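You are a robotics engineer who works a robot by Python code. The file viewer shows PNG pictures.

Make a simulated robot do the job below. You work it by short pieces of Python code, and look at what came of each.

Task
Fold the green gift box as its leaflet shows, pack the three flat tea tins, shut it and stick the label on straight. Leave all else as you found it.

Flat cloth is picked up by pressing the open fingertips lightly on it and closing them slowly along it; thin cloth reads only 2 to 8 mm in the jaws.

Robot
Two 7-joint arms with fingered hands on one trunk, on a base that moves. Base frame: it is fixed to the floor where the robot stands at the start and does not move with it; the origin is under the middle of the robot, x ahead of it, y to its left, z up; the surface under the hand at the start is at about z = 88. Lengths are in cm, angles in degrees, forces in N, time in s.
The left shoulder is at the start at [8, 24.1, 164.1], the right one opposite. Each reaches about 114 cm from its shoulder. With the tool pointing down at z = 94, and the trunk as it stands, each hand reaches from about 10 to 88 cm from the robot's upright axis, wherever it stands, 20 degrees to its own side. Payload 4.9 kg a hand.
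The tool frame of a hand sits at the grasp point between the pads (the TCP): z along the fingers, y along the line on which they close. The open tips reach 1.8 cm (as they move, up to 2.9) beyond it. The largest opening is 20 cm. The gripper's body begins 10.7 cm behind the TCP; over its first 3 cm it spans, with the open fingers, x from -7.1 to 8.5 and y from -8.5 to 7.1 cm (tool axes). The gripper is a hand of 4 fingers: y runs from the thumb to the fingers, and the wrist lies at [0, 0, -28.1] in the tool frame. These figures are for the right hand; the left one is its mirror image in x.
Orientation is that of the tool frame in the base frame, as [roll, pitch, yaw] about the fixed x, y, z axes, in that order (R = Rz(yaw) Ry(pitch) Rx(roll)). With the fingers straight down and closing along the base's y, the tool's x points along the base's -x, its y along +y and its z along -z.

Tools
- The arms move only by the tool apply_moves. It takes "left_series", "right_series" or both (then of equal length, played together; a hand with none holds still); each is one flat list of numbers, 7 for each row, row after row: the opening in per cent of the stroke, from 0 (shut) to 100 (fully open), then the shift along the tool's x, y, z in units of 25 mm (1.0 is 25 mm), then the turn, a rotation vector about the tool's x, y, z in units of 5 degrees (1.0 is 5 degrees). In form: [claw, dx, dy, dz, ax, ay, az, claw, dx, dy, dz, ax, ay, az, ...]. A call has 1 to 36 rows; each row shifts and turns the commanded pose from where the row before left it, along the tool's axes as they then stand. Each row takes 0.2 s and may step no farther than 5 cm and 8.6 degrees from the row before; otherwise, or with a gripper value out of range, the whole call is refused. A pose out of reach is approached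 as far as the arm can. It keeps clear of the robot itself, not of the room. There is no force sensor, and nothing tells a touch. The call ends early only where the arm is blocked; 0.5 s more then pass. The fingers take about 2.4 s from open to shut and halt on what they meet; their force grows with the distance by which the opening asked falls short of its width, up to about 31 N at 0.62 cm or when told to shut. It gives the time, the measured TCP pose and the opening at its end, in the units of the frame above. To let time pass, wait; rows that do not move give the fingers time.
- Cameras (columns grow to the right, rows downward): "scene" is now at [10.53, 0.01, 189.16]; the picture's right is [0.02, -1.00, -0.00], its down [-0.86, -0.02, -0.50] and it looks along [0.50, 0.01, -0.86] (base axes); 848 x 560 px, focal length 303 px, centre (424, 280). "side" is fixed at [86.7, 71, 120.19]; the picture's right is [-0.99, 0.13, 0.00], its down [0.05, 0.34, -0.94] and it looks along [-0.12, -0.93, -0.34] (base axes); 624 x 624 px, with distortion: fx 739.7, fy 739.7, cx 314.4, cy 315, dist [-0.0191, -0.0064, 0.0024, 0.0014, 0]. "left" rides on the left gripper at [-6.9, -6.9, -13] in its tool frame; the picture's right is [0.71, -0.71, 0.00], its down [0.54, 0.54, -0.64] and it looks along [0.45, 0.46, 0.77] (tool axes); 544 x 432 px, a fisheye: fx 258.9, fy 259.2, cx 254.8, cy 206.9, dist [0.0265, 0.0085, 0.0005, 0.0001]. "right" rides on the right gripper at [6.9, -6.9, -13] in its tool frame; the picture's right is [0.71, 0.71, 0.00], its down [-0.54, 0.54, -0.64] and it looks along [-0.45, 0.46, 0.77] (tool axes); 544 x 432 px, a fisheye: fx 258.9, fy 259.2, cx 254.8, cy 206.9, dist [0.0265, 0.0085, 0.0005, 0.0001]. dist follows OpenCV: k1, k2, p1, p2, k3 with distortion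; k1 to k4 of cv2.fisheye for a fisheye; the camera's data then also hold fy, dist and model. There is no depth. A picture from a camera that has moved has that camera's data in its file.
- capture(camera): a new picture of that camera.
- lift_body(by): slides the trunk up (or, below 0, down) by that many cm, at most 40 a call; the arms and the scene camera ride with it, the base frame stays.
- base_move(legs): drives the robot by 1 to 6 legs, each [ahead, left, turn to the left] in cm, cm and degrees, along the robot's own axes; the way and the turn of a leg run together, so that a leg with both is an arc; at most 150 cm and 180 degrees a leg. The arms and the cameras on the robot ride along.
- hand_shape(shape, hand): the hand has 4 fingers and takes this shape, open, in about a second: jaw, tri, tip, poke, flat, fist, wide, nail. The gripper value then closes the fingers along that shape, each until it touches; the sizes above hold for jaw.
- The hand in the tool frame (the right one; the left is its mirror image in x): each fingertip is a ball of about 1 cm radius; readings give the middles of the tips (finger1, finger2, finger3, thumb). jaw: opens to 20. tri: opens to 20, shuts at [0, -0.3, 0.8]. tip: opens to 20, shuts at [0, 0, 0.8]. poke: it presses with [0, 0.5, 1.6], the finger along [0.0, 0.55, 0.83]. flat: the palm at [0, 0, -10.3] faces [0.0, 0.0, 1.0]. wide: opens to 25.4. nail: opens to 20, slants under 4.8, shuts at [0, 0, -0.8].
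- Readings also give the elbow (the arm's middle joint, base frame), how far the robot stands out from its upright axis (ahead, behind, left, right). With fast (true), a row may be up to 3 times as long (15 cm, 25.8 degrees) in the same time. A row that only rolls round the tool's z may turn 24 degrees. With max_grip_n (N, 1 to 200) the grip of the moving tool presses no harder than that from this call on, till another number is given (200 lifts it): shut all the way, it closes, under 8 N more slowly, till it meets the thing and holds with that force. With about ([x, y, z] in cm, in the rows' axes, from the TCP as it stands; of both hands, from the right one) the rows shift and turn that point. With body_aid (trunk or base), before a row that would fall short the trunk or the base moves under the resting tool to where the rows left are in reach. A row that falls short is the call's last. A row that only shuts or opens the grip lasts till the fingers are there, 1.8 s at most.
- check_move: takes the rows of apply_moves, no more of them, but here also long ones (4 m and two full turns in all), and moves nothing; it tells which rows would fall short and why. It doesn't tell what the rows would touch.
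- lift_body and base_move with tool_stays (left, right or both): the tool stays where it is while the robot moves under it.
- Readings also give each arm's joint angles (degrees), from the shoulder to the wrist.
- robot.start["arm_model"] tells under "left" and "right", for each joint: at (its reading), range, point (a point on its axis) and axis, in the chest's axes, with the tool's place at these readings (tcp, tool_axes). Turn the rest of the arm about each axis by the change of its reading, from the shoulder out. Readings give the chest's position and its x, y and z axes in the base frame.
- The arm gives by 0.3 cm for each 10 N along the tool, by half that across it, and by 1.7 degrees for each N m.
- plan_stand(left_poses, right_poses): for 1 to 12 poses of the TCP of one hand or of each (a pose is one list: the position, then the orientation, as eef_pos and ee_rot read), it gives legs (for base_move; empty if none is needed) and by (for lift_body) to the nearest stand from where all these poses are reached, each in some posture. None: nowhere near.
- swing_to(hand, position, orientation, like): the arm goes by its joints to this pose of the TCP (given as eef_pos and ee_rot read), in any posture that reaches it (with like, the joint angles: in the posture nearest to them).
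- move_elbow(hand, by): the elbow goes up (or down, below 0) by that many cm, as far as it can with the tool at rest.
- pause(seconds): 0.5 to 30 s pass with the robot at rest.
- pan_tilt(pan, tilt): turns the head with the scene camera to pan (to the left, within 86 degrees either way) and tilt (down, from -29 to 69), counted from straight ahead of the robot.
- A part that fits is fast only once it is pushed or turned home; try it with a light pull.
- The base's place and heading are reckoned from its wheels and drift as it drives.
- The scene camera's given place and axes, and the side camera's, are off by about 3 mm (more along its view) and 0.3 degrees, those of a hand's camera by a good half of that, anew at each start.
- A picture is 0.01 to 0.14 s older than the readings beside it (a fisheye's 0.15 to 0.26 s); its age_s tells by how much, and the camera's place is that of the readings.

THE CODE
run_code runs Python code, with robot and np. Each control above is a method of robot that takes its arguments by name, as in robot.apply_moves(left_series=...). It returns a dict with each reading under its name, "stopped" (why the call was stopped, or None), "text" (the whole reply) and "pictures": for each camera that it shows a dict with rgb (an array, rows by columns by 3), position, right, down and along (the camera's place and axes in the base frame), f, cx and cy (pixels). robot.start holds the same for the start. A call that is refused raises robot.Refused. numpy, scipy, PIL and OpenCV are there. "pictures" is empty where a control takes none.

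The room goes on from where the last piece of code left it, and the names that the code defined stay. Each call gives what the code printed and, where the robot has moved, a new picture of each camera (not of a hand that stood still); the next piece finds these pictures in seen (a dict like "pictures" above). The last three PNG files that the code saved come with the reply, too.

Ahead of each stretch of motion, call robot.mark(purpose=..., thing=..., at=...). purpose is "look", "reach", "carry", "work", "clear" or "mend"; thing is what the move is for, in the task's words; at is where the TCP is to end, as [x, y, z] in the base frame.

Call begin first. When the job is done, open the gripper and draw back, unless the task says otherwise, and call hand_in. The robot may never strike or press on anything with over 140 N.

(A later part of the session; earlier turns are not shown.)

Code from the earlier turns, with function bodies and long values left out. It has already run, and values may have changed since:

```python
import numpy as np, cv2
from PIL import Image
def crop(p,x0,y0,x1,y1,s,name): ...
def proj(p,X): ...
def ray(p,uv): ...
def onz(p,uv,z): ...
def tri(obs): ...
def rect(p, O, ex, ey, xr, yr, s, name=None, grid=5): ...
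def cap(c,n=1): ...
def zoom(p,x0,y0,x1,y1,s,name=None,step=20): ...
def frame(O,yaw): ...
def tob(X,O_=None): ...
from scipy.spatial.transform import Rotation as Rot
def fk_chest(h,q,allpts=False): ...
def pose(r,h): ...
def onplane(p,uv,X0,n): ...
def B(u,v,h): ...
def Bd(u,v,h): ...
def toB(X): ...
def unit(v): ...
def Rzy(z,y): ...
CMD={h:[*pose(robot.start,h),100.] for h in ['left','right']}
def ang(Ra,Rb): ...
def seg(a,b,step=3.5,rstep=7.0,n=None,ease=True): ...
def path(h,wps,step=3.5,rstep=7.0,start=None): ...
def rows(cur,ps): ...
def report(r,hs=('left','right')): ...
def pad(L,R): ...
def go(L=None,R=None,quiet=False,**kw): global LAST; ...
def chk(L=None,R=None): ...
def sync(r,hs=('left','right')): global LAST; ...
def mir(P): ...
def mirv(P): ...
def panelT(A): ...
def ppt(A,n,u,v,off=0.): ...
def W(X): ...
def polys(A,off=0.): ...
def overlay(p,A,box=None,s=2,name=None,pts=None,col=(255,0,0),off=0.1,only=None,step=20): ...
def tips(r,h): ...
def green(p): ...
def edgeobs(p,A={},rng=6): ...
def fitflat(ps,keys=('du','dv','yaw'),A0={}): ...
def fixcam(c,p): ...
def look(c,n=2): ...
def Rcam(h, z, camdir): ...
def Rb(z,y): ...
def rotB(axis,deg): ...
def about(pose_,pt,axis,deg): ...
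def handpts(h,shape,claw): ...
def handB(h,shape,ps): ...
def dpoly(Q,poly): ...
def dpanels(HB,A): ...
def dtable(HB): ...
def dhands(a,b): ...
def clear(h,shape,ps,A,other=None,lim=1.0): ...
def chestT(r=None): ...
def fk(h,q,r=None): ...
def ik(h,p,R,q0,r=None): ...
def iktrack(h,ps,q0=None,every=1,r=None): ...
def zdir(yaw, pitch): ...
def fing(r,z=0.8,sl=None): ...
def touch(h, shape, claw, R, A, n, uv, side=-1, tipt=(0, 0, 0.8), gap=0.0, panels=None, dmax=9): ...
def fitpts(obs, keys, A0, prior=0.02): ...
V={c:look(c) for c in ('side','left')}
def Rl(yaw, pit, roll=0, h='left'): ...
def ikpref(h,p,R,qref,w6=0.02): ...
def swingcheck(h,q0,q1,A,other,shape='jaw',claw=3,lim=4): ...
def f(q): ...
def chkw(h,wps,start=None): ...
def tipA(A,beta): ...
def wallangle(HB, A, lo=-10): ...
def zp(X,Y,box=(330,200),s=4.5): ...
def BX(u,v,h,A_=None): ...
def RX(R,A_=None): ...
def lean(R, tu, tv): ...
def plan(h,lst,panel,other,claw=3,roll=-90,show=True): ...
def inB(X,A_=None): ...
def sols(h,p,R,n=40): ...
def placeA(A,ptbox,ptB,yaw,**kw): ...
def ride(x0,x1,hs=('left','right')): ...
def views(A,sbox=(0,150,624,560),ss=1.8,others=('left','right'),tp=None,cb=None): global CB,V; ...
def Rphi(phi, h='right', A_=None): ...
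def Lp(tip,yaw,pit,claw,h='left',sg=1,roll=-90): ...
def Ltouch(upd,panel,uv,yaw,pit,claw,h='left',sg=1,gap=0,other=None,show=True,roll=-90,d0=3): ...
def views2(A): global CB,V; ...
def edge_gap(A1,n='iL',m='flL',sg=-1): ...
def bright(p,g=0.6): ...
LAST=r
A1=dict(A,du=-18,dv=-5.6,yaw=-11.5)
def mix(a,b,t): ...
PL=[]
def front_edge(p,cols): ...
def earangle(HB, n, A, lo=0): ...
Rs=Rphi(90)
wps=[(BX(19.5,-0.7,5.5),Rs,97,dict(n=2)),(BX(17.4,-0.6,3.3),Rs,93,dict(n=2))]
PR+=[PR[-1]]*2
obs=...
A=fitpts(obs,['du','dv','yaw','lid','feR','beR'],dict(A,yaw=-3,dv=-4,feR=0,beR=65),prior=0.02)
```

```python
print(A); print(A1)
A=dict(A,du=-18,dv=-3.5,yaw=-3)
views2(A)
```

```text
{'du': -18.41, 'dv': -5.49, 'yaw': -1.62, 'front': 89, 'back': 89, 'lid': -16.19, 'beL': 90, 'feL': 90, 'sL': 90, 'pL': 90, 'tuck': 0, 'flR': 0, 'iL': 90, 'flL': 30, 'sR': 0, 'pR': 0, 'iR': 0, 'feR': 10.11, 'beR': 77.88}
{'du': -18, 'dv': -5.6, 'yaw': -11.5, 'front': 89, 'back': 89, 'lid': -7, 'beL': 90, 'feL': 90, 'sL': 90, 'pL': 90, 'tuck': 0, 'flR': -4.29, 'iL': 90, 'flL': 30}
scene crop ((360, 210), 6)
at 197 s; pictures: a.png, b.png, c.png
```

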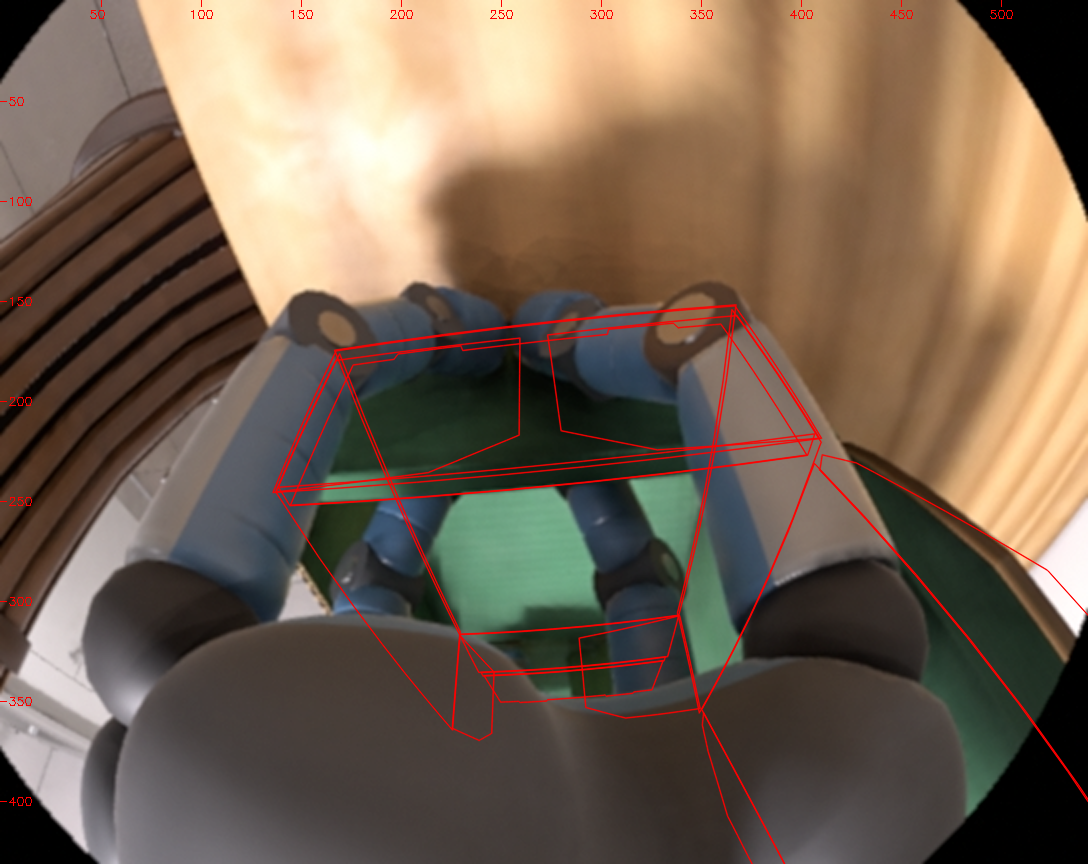

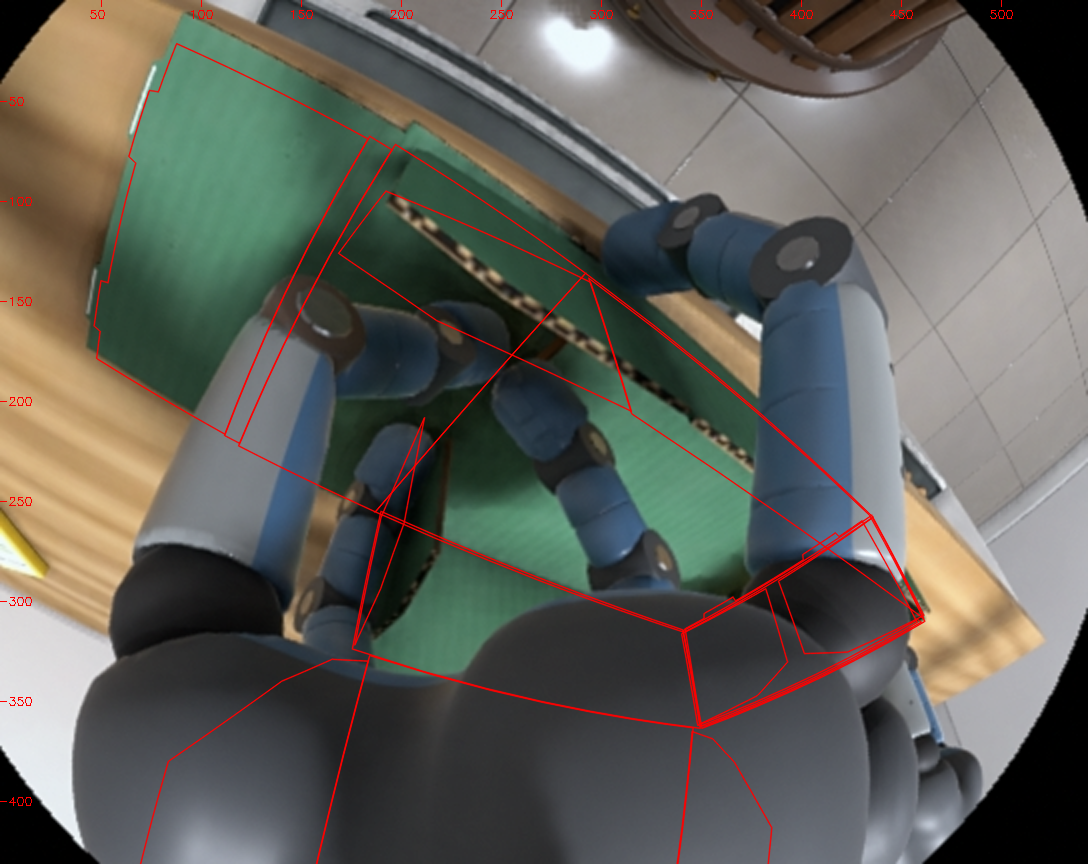

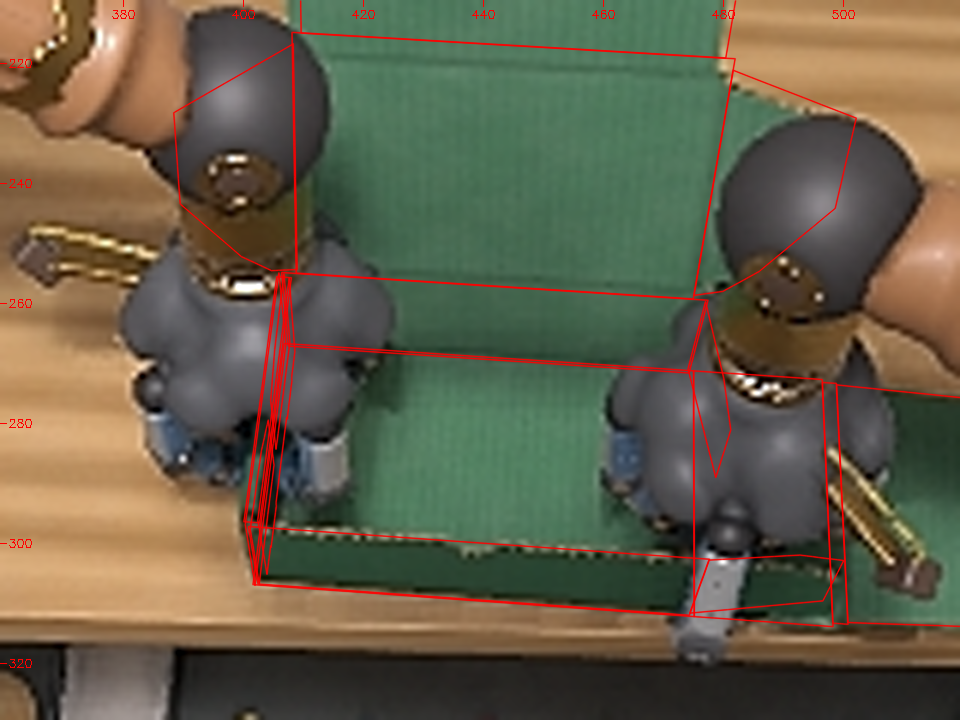

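```python
S,Rr_,Ll_=V['scene'],V['right'],V['left']
h2=lambda x,y:np.array([x/2,y/2])
obs=[(S,'base',(-11.85,-7.7),zp(257,585,*CB)),(S,'lid',(10.8,30.05),zp(722,75,*CB)),(S,'front',(0,-14.9),zp(478,543,*CB)),
(Rr_,'iR',(27.1,-7.1),h2(190,12)),(Rr_,'iR',(27.1,7.1),h2(87,347)),(Rr_,'iR',(27.45,-5.3),h2(155,66)),(Rr_,'iR',(27.45,-2.8),h2(132,132)),(Rr_,'iR',(27.45,2.8),h2(95,268)),(Rr_,'iR',(27.45,5.3),h2(88,312))]
A=fitpts(obs,['du','dv','yaw','lid','sR'],dict(A,feR=2,lid=-8))
print(A)
views(A)
```

```text
resid [-2.  -0.2  2.8 -0.1 -1.6  1.1 -0.8  1.   1.   0.3  0.6 -1.4 -0.6  0.7
  0.4 -1.2 -0.5  0.7]
{'du': -18.2, 'dv': -3.82, 'yaw': -4.74, 'front': 89, 'back': 89, 'lid': -14.06, 'beL': 90, 'feL': 90, 'sL': 90, 'pL': 90, 'tuck': 0, 'flR': 0, 'iL': 90, 'flL': 30, 'sR': 2.91, 'pR': 0, 'iR': 0, 'feR': 2, 'beR': 77.88}
scene crop ((330, 170), 4.5)
at 197 s; pictures: a.png, b.png, c.png
```

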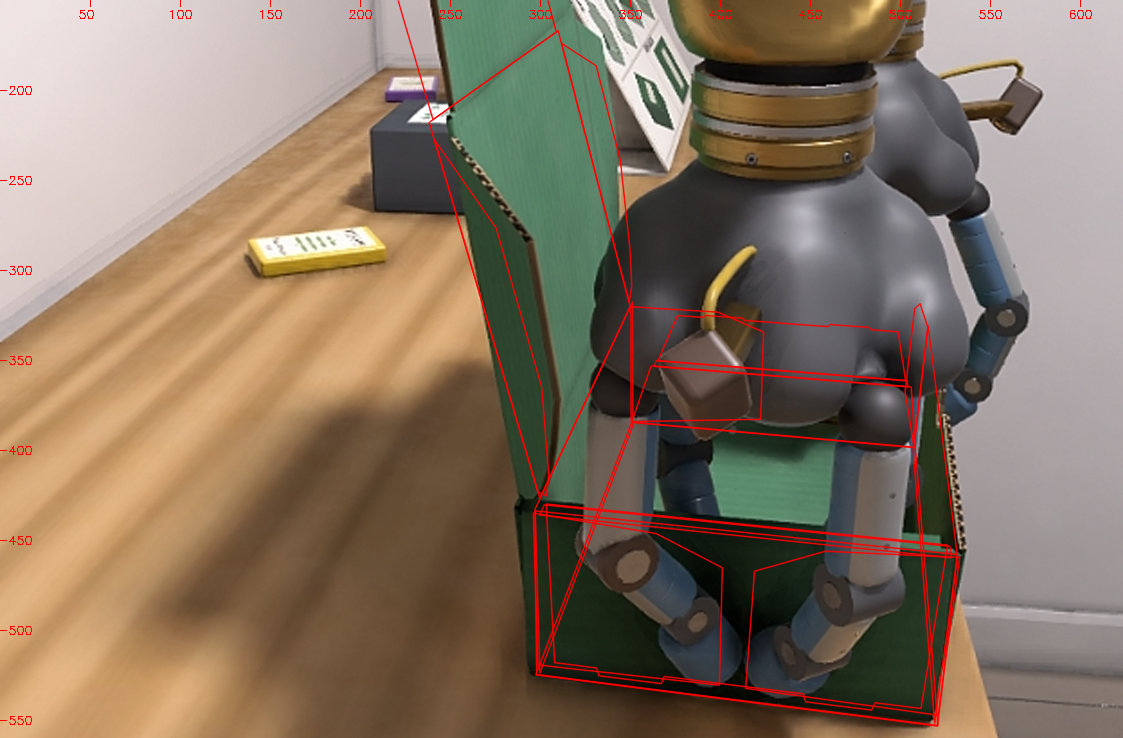

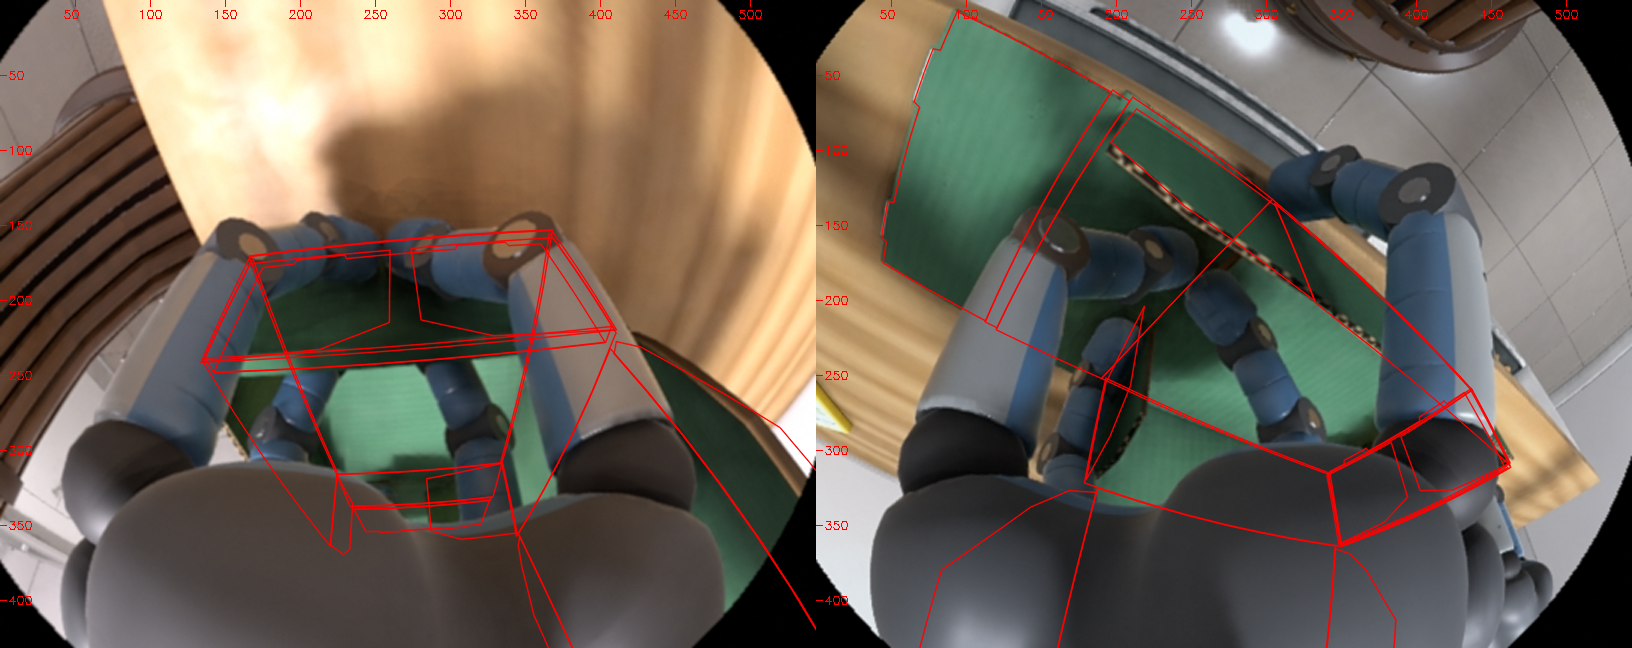

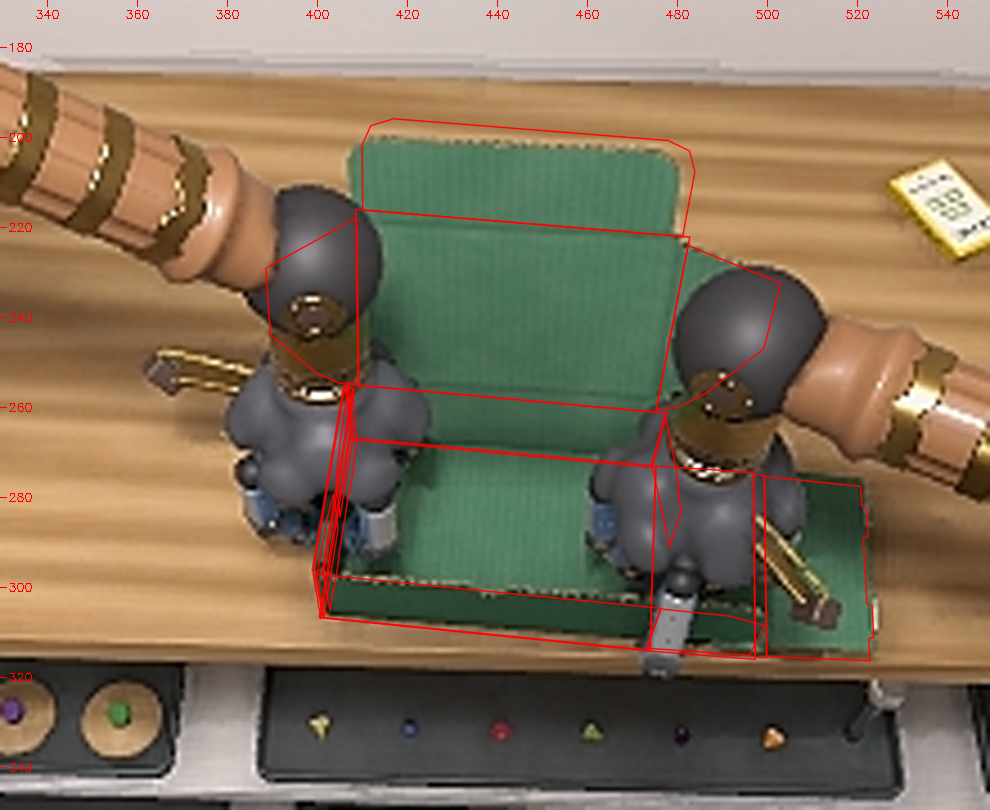

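```python
A=dict(A,du=-18.2,dv=-3.7,yaw=-4.3,lid=-10,sR=0)
report(LAST,['left','right'])
print(LAST['text'][:2500])
```

```text
left tcp [-29.68  -3.8    3.62] err [-0.23  0.03  0.17] rot err 0.2 gap 1.84 jaw q [22.8, 85.8, -130.7, 99.7, -103.9, 51.0, 116.7]
right tcp [-6.   -8.33  3.22] err [-0.03 -0.18  0.02] rot err 0.3 gap 5.11 jaw q [56.0, 52.7, -110.0, 109.6, 48.2, -86.7, -15.9]
t 196.4 stopped None chest [16.01, 36.05, 152.62]
time_s: 196.4
left_eef_pos: [73.77, 29.7, 91.62]
left_ee_rot: [180.0, 0.0, -70.6]
left_finger_gap: 1.84
left_shape: jaw
left_fingertips: [[-1.42, -0.08, 0.56], [0.27, 1.62, 0.52], [1.53, -0.02, 0.72], [0.01, -1.73, 0.72]]
left_joint angles: [22.8, 85.8, -130.7, 99.7, -103.9, 51.0, 116.7]
left_elbow: [73.29, 61.68, 146.64]
right_eef_pos: [63.41, 7.93, 91.22]
right_ee_rot: [179.8, 0.1, 153.7]
right_finger_gap: 5.11
right_shape: jaw
right_fingertips: [[5.46, -0.22, 0.63], [0.0, 0.61, -0.03], [-5.3, -0.08, 0.53], [0.03, -1.43, 0.19]]
right_joint angles: [56.0, 52.7, -110.0, 109.6, 48.2, -86.7, -15.9]
right_elbow: [32.92, -20.18, 124.46]
right joints allow a turn about the tool's z of: [230.0, -180.0]
trunk travel left (down, up): [-54.5, 29.5]
robot x, y, heading: [15.2, 36.39, -14.0]
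stands out: [65.6, 30.0, 47.0, 59.2]
chest position: [16.01, 36.05, 152.62]
chest axes: [[0.9713, -0.2378, -0.0045], [0.2378, 0.9713, 0.0006], [0.0043, -0.0016, 1.0]]
head pan, tilt: [1.3, 59.6]
at 197 s; pictures: none, as the robot has not moved
```

```python
Acur=dict(A)
A1=dict(A,du=-18,dv=-5.6,yaw=-11.5,beR=58,feR=0)
A=A1
Lanch=[BX(-0.5,0,2.2),RX(Rl(90,90,-180)),45]
HL=handB('left','jaw',Lanch)
print('L',clear('left','jaw',Lanch,A))
lst=[(dict(feR=0),(16.6,-11.7),(-62,40)),(dict(feR=20),(16.6,-11.7),(-66,40)),(dict(feR=45),(16.6,-11.7),(-75,40)),(dict(feR=70),(16.6,-11.7),(-85,40)),(dict(feR=95),(16.4,-11.7),(-92,40)),(dict(feR=113),(16.2,-11.7),(-96,40))]
PF=plan('right',lst,'feR',HL,3,90)
A=Acur
p0,R0,c0=CMD['right']
ub=RX(np.eye(3))@Bd(1,0,0); vb=RX(np.eye(3))@Bd(0,1,0); up=np.array([0,0,1.])
w1=[p0-2.9*ub,R0,20]; w2=[p0+2.5*ub,R0,48]; w3=[p0+5*ub+7.5*up-0.5*vb,R0,45]
pre=[PF[0][0]-2.0*vb+1*ub+0.5*up,PF[0][1],3]
w4=mix(w3,pre,0.6); w4[0]=w4[0]+3.5*up-2*vb; w4[2]=15
print(chkw('right',[w1,w2,w3,w4,pre]+PF))
for w in path('right',[w1,w2,w3,w4,pre]): print(inB(w[0]).round(1),round(w[2]),clear('right','jaw',w,dict(A,beR=60),None),'| A1:',clear('right','jaw',w,A1,None))
```

```text
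L  base:0.1(f1d@-4.4,-3.9+) front:0.9(f2p@5.1,-14.8+) back:0.9(f3p@5.1,14.8+) lid:1.0(f3p@5.1,14.4+) table:0.3(f1d)
{'feR': 0} 2.8 [ 17.1 -10.9   4.6]  feR:-0.0(f2d@17.3,-13.8-) hands:9.9(f1d/f2p)
{'feR': 20} 2.6 [17.7 -8.8  4.6]  feR:-0.0(f2d@17.7,-13.8-) hands:9.7(f1d/f2p)
{'feR': 45} 2.2 [17.3 -6.   4.7]  feR:-0.0(f2d@18.0,-13.8-) hands:8.9(f1d/f2p)
{'feR': 70} 2.0 [15.8 -3.8  4.7]  feR:-0.0(f2d@17.3,-12.4-) hands:7.5(f1d/f2p)
{'feR': 95} 1.8 [13.6 -2.8  4.7]  feR:-0.0(f1d@15.5,-12.4-) hands:5.6(f1d/f2p)
{'feR': 113} 2.0 [12.3 -2.7  4.7]  feR:-0.0(f1d@15.5,-12.4-) beR:0.0(f3m@20.0,11.9+) hands:4.4(f1d/f2p)
Traceback (most recent call last):
  File "code120", line 14, in <module>
    w4=mix(w3,pre,0.6); w4[0]=w4[0]+3.5*up-2*vb; w4[2]=15
  File "code110", line 5, in mix
    def mix(a,b,t): return dict(a,**{k:a[k]+(b[k]-a[k])*t for k in ('du','dv','yaw')})
                                       ~^^^
TypeError: list indices must be integers or slices, not str
at 197 s; pictures: none, as the robot has not moved
```

```python
def pmix(a,b,t):
    w=Rot.from_matrix(a[1].T@b[1]).as_rotvec(); return [a[0]+(b[0]-a[0])*t,a[1]@Rot.from_rotvec(w*t).as_matrix(),a[2]+(b[2]-a[2])*t]
A=A1
lst=[(dict(feR=0),(16.4,-11.7),(-62,40)),(dict(feR=20),(16.4,-11.7),(-66,40)),(dict(feR=45),(16.4,-11.7),(-73,40)),(dict(feR=70),(16.4,-11.7),(-80,40)),(dict(feR=95),(16.2,-11.7),(-86,40)),(dict(feR=113),(16.0,-11.7),(-88,40))]
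PF=plan('right',lst,'feR',HL,3,90)
A=Acur
pre=[PF[0][0]-2.0*vb+1*ub+0.5*up,PF[0][1],3]
w4=pmix(w3,pre,0.6); w4[0]=w4[0]+3.5*up-2*vb; w4[2]=15
print(chkw('right',[w1,w2,w3,w4,pre]+PF))
for w in path('right',[w1,w2,w3,w4,pre]): print(inB(w[0]).round(1),round(w[2]),clear('right','jaw',w,dict(A,beR=60),None),'| A1:',clear('right','jaw',w,A1,None))
```

```text
{'feR': 0} 2.8 [ 16.9 -10.9   4.6]  feR:-0.0(f2d@17.1,-13.8-) hands:9.8(f1d/f2p)
{'feR': 20} 2.6 [17.6 -8.8  4.6]  feR:-0.0(f2d@17.5,-13.8-) hands:9.6(f1d/f2p)
{'feR': 45} 2.2 [17.1 -6.1  4.7]  feR:-0.0(f2d@17.9,-13.8-) hands:8.7(f1d/f2p)
{'feR': 70} 1.9 [15.7 -4.   4.7]  feR:-0.0(f2d@17.2,-12.4-) hands:7.3(f1d/f2p)
{'feR': 95} 1.9 [13.7 -3.1  4.7]  feR:-0.0(f1d@15.4,-12.4-) hands:5.5(f1d/f2p)
{'feR': 113} 2.1 [12.4 -2.9  4.7]  feR:-0.0(f1d@15.4,-12.4-) hands:4.3(f1d/f2p)
right hand would fall short: row 5 (row 5: joint 1, 3 at its end (1 is at the shoulder); short by 0.8 cm and 4.0 degrees; another posture of the arm reaches the last pose; with body_aid the robot looks for a place from which the rows are in reach)
[ 9.6 -3.5  3.2] 20  front:-1.1(f1d@9.1,-11.3+) | A1:  front:-0.0(f1p@9.4,-15.6+) back:0.8(f3p@9.4,15.6+) lid:0.8(f3p@9.4,15.2+)
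[12.3 -3.5  3.2] 34  front:-1.0(f1d@11.8,-10.0-) feR:-1.1(f1d@11.8,-10.0-) beR:-0.4(f3m@16.2,14.7+) | A1:  front:-0.4(f1m@12.1,-14.8+) back:-0.3(f3p@12.1,15.7+) feR:-0.5(f1m@12.1,-14.8+) beR:-1.1(f3m@12.7,14.8+) lid:0.2(f3p@12.1,15.6+) flR:-0.6(f3p@12.1,15.6+)
[15.  -3.5  3.2] 48  feR:0.4(f1d@14.3,-10.0-) beR:-0.4(f3d@18.4,9.9-) | A1:  feR:-0.7(f1m@14.8,-15.0+) beR:0.6(f3d@14.7,10.0-) flR:-0.4(f3p@14.8,16.9+)
[15.9 -3.7  5.7] 47  feR:0.5(f1d@15.1,-12.5-) beR:0.2(f3d@19.1,12.4-) | A1:  feR:-0.2(f1m@15.6,-14.6+) flR:-0.6(f3p@15.6,18.4+)
[16.7 -3.9  8.2] 46  feR:0.6(f1d@15.9,-15.0-) | A1:  flR:-0.4(f3p@16.5,20.8+)
[17.5 -4.  10.7] 45  | A1:  flR:0.2(f3p@17.3,23.2+)
[17.5 -5.2 10.7] 41  | A1: 
[17.4 -6.4 10.7] 38  | A1: 
[17.4 -7.7 10.7] 34  | A1: 
[17.3 -8.9 10.8] 30  | A1: 
[ 17.3 -10.1  10.8] 26  | A1: 
[ 17.2 -11.3  10.8] 22  | A1: 
[ 17.1 -12.5  10.8] 19  | A1: 
[ 17.1 -13.7  10.8] 15  | A1: 
[ 17.  -14.3   9.7] 13  | A1: 
[ 17.  -15.    8.5] 10  | A1: 
[ 16.9 -15.6   7.4] 8  | A1: 
[ 16.8 -16.2   6.2] 5  | A1: 
[ 16.8 -16.8   5.1] 3  | A1:
at 197 s; pictures: scene, side
```

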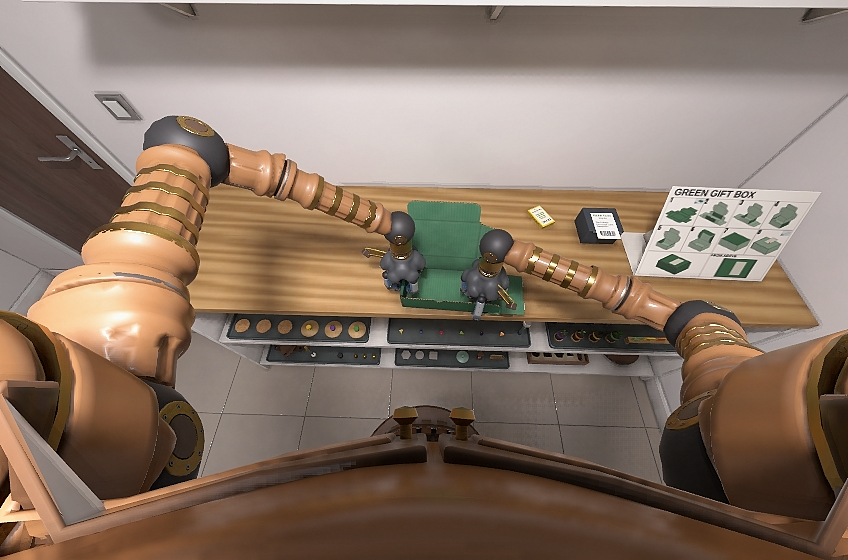

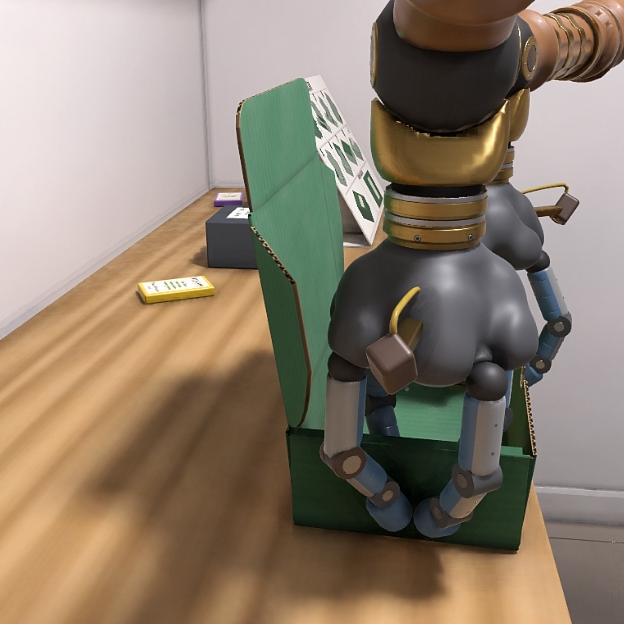

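```python
A=A1
def Lhook(uu,hh=0.0,pit=60,claw=45,A_=None):
    # upper tips at box u=uu; lower tips hh above floor contact
    R=RX(Rl(90,pit,-180),A_); d=(1+claw/10)/2**.5; z=R[:,2]; n=RX(np.eye(3),A_)@Bd(*zdir(90,pit-90))
    hl=1.27+hh; hu=hl+2*d*np.cos(np.radians(pit))
    return [BX(uu,0,hu,A_)-0.8*z-d*n,R,claw]
for uu,hh,upd in ((16.8,3.4,dict(feR=55,beR=55)),(16.8,0.3,dict(feR=50,beR=50)),(12.5,0.0,dict(feR=92,beR=92)),(12.5,0,dict(feR=92,beR=92,sR=62))):
    ps=Lhook(uu,hh); print(uu,inB(ps[0]).round(1),clear('left','jaw',ps,dict(A,**upd)))
HK=handB('left','jaw',Lhook(12.5)); HK0=handB('left','jaw',Lhook(16.8,3.4))
Rpress=Lp((24.3,1.0,1.27),84,45,3,'right',-1)
print('press',inB(Rpress[0]).round(1),clear('right','jaw',Rpress,dict(A,feR=55,beR=55),HK0))
e=dict(feR=92,beR=92)
RU=[Ltouch(dict(e,sR=0),'iR',(25.5,-6.0),76,8,3,'right',-1,gap=0.8,other=HK)]
for a,uv,yw,pt in ((0,(25.5,-6.0),76,8),(10,(25.3,-5.8),76,8),(22,(24.8,-5.2),78,8),(36,(24,-4),82,10),(50,(23,-3),86,12),(62,(22,-2),88,14)):
    RU.append(Ltouch(dict(e,sR=a),'iR',uv,yw,pt,3,'right',-1,other=HK))
RW=[Ltouch(dict(e,sR=90),'iR',(23,-1),88,20,3,'right',-1)]
for pit,cl,uu,hh in ((47,3,13,12.4),(70,25,10.6,8),(90,42,10.4,3.4)): RW.append([BX(uu,-1,hh),RX(Rl(-90,pit,90,'right')),cl])
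Lstr=[BX(-9.2,0,2.2),RX(Rl(90,90,-180)),45]
A=Acur
RS=[w3,w4,pre]+PF+[Rpress]+RU+RW
LS=[Lanch,Lhook(16.8,3.4,A_=A1),Lhook(12.5,A_=A1),Lstr]
def shifted(ws,du,dv,dz=0): return [[w[0]-Bd(du,dv,dz),w[1],w[2]] for w in ws]
for du,dv in ((0,-8),(0,-13),(-8,-10),(8,-13),(0,-18),(-8,-15)):
    print(du,dv,'R:',chkw('right',shifted(RS,du,dv))[:230]); print('      L:',chkw('left',shifted([CMD['left']]+LS,du,dv))[:200])
```

```text
16.8 [13.   0.   7.3] 
16.8 [13.   0.   4.2]  base:0.2(f1d@10.1,-3.9+) front:0.9(f1p@5.7,-13.4+) back:0.9(thp@5.7,13.4+) feR:0.3(f2d@17.9,-13.0-) beR:0.3(f3d@17.9,13.0-) table:0.5(f1d)
12.5 [8.7 0.  3.9]  base:-0.1(f1d@5.8,-3.9+) front:0.9(f1p@1.4,-13.1+) back:0.9(thp@1.4,13.1+) feR:-0.4(f2d@14.8,-14.2-) beR:-0.4(f3d@14.8,14.2-) table:0.2(f1d)
12.5 [8.7 0.  3.9]  base:-0.1(f1d@5.8,-3.9+) front:0.9(f1p@1.4,-13.1+) back:0.9(thp@1.4,13.1+) feR:-0.4(f2d@14.8,-14.2-) beR:-0.4(f3d@14.8,14.2-) sR:0.6(f2d@16.6,-3.9+) table:0.2(f1d)
press [25.5  0.9  1.2]  iR:-1.2(f3d@26.5,2.1+) table:-1.1(f3d) hands:7.0(f1m/f2d)
{'feR': 92, 'beR': 92, 'sR': 0} d 3.0 tcp [26.4 -6.2 -3.7]  iR:0.4(f2m@28.6,-4.2-) hands:13.2(f1d/f2d)
{'feR': 92, 'beR': 92, 'sR': 0} d 2.6 tcp [26.4 -6.2 -3.2]  iR:-0.0(f2m@27.7,-4.3-) hands:13.0(f1d/f2d)
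{'feR': 92, 'beR': 92, 'sR': 10} d 2.2 tcp [26.4 -6.  -0.5]  iR:-0.0(f2m@27.7,-4.1-) hands:11.7(f1d/f2d)
{'feR': 92, 'beR': 92, 'sR': 22} d 1.9 tcp [25.5 -5.4  2.4]  iR:-0.0(f1m@26.5,-7.6-) table:0.8(f3p) hands:10.0(f1d/f2d)
{'feR': 92, 'beR': 92, 'sR': 36} d 1.6 tcp [23.5 -4.1  5.2]  iR:-0.0(f1d@25.3,-5.9-) hands:7.8(f1d/f2d)
{'feR': 92, 'beR': 92, 'sR': 50} d 1.3 tcp [20.9 -3.1  7.1]  iR:-0.0(f1d@23.0,-3.9-) hands:5.4(f1d/f2d)
{'feR': 92, 'beR': 92, 'sR': 62} d 1.2 tcp [18.7 -2.   7.8]  iR:-0.0(f1d@22.0,-2.9-) hands:3.6(f1d/f2d)
{'feR': 92, 'beR': 92, 'sR': 90} d 1.3 tcp [14.2 -1.  10.7]  iR:-0.0(f1d@23.0,-1.9-)
0 -8 R: every row is in reach
      L: every row is in reach
0 -13 R: every row is in reach
      L: every row is in reach
-8 -10 R: every row is in reach
      L: every row is in reach
8 -13 R: every row is in reach
      L: every row is in reach
0 -18 R: every row is in reach
      L: every row is in reach
-8 -15 R: every row is in reach
      L: every row is in reach
at 197 s; pictures: scene, side
```

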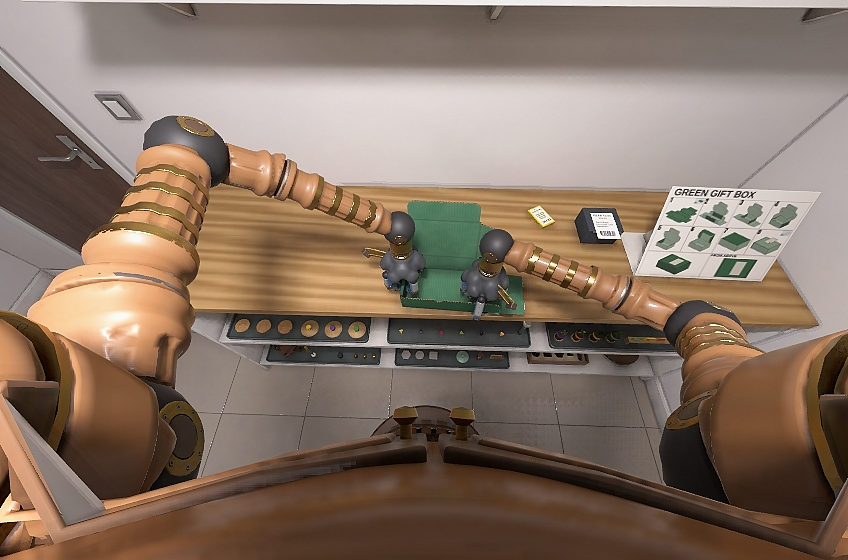

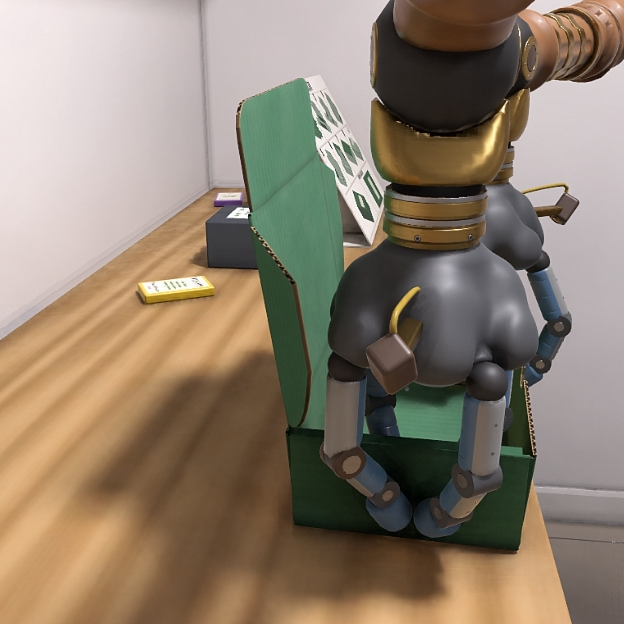

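```python
robot.mark(purpose='work',thing='green gift box: rear right ear',at=[float(x) for x in w1[0]])
r=go(R=path('right',[(w1[0],None,20,dict(n=3))]))
print(inB(tips(r,'right')).round(1))
pk=look('right'); overlay(pk,dict(A,beR=110),None,1.5,'d.png',step=50)
w2=[p0+2.5*ub-0.7*vb,R0,46]; w3=[p0+5*ub+7.5*up-1.2*vb,R0,44]
robot.mark(purpose='clear',thing='green gift box: rear right ear',at=[float(x) for x in w3[0]])
r=go(R=path('right',[(w2[0],None,46,dict(n=4)),(w3[0],None,44,dict(n=3))]))
A=dict(A,beR=58)
V={c:look(c) for c in ('side','scene','left','right')}
Image.fromarray(np.hstack([overlay(V[c],A,None,1.5,step=50) for c in ('left','right')])).save('b.png')
overlay(V['scene'],A,(330,170,550,350),4.5,'c.png'); CB=((330,170),4.5)
```

```text
right tcp [-8.91 -7.9   3.19] err [-0.05  0.03 -0.01] rot err 0.2 gap 3.46 jaw q [52.0, 51.6, -108.1, 108.3, 48.0, -87.8, -14.3]
t 197.7 stopped None chest [16.05, 36.08, 152.62]
[[ 9.6 -6.1  2.1]
 [ 6.7 -3.1  2.4]
 [ 9.9 -1.1  2.5]
 [12.6 -3.8  2.3]]
right tcp [-1.03 -9.76 10.61] err [ 0.04 -0.04 -0.09] rot err 0.5 gap 8.76 jaw q [63.2, 57.7, -107.7, 119.7, 53.3, -92.0, -16.6]
t 200.4 stopped None chest [16.0, 36.02, 152.62]
at 200 s; pictures: scene, right, side, d.png, b.png, c.png
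```

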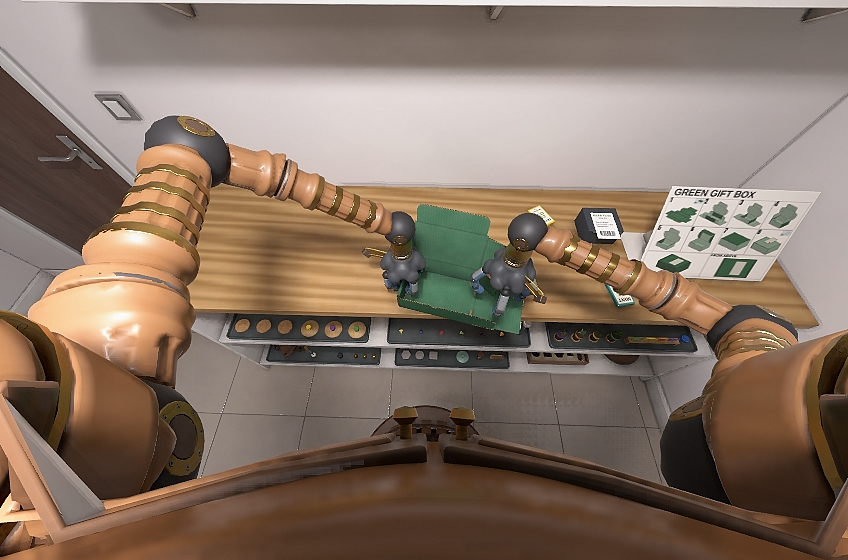

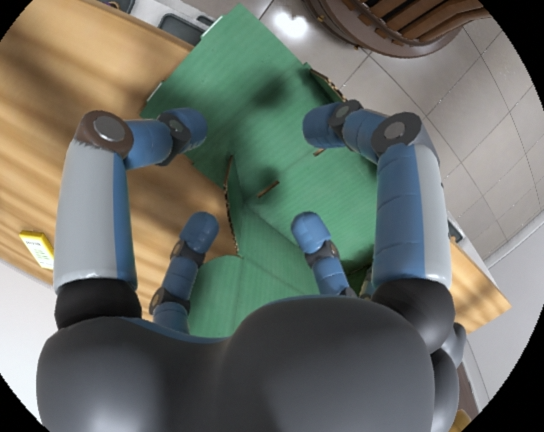

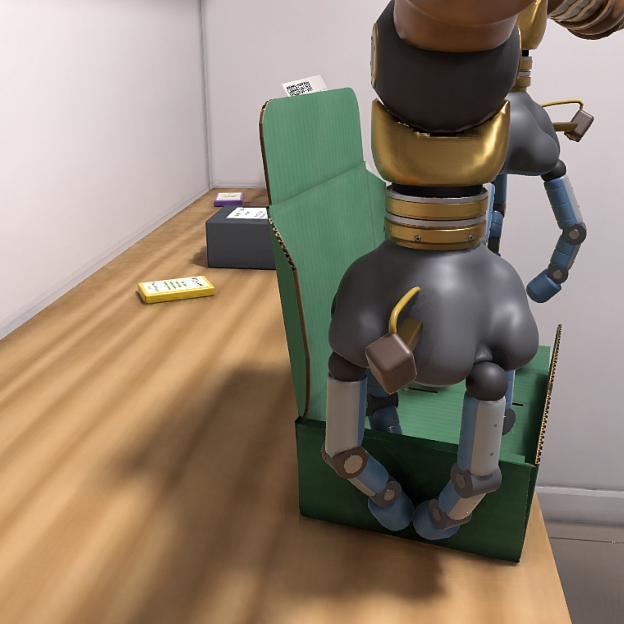

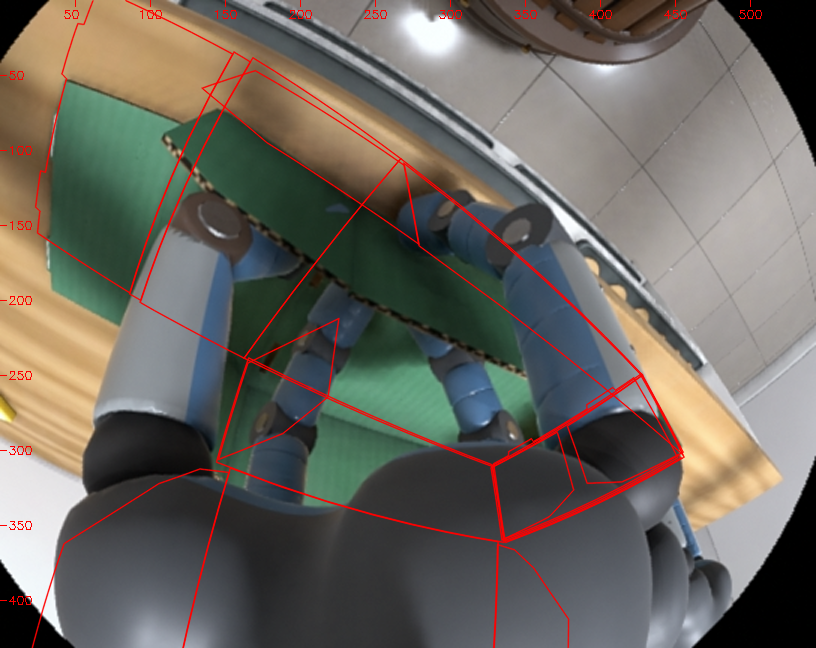

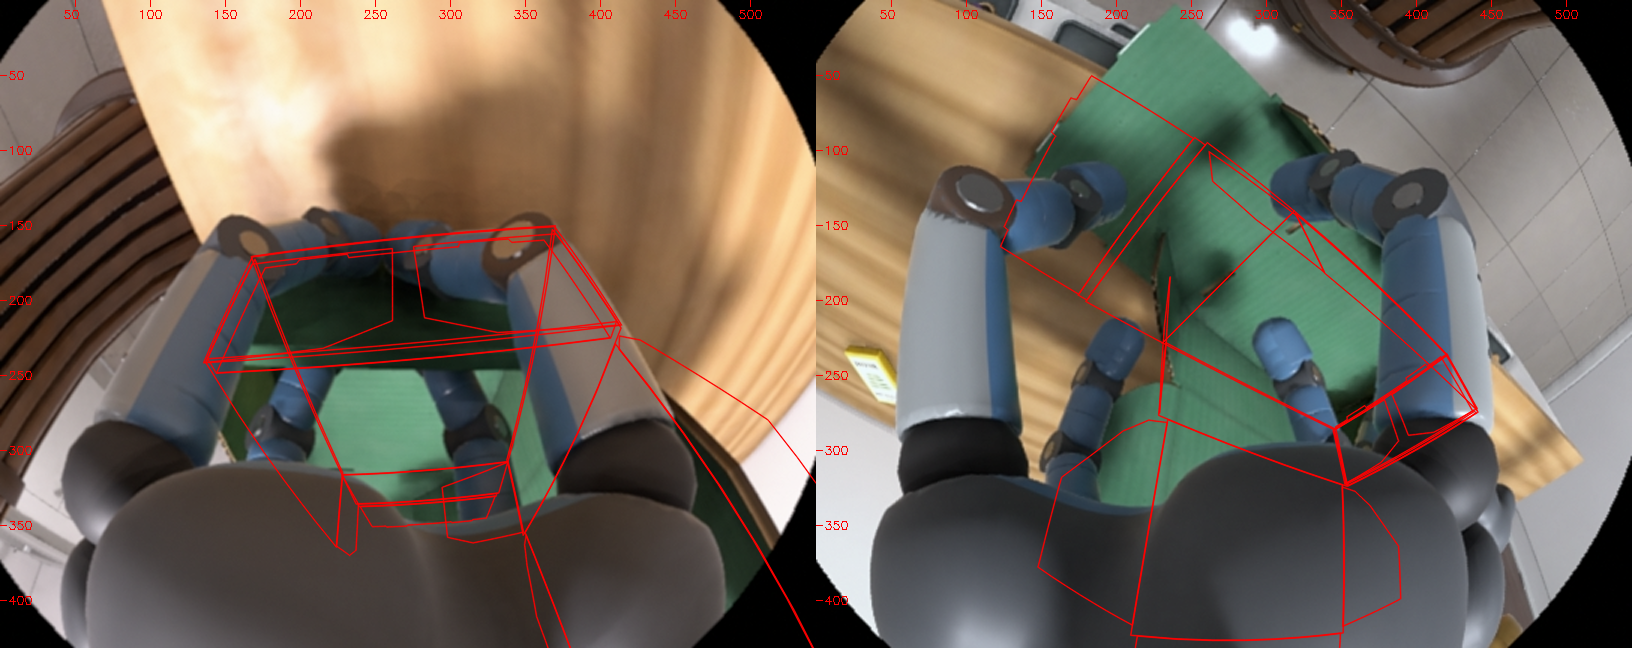

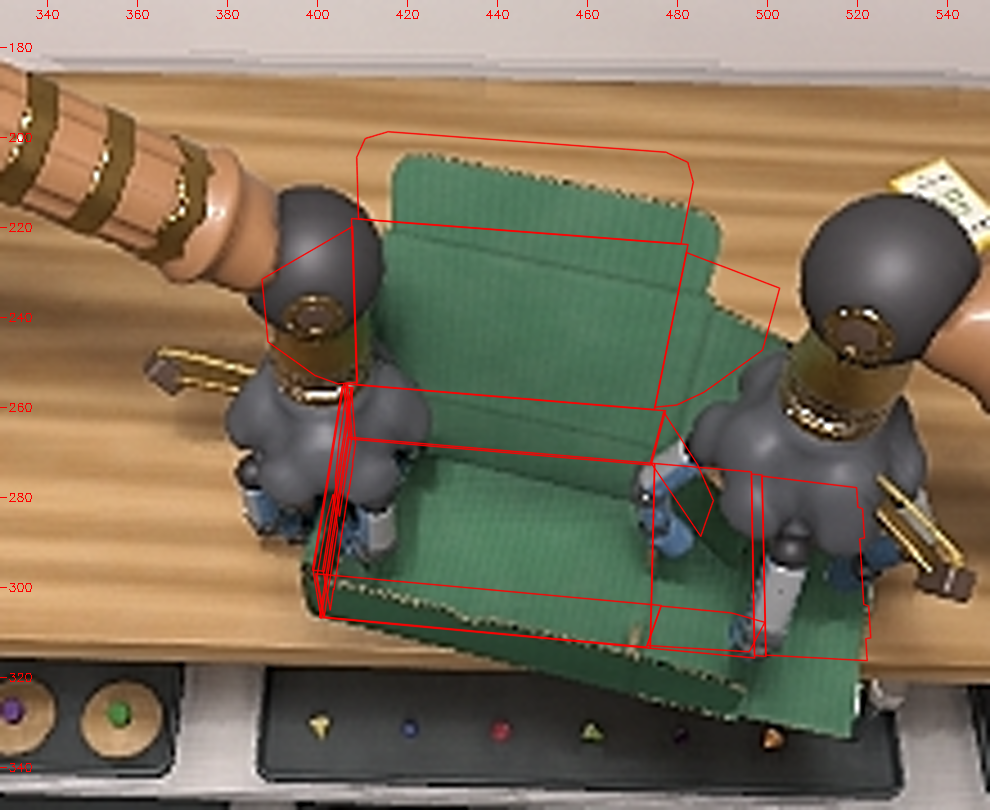

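```python
S,Rr_=V['scene'],V['right']
obs=[(S,'base',(-11.85,-7.7),zp(308,612,*CB)),(S,'lid',(10.8,30.05),zp(710,295,*CB)),(S,'iR',(27.1,-7.1),zp(852,737,*CB)),
(Rr_,'iR',(27.1,-7.1),(241,3)),(Rr_,'iR',(27.1,7.1),(141,111)),(Rr_,'beR',(11.6,14.8),(238,253)),(Rr_,'beR',(18.8,13.2),(228,157)),(Rr_,'base',(11.25,4.05),(268,188))]
A=fitpts(obs,['du','dv','yaw','lid','beR'],dict(A,yaw=-13,dv=-6,beR=40,feR=0))
print(A)
views2(A)
```

```text
resid [-0.   1.4  2.   0.4  0.3  2.8  0.4 -9.8 -4.4 -3.   1.  -3.9  1.4 20.5
  0.3 -1.8]
{'du': -18.05, 'dv': -5.98, 'yaw': -13.96, 'front': 89, 'back': 89, 'lid': -10.46, 'beL': 90, 'feL': 90, 'sL': 90, 'pL': 90, 'tuck': 0, 'flR': 0, 'iL': 90, 'flL': 30, 'sR': 0, 'pR': 0, 'iR': 0, 'feR': 0, 'beR': 37.97}
scene crop ((360, 220), 6)
at 200 s; pictures: a.png, b.png, c.png
```

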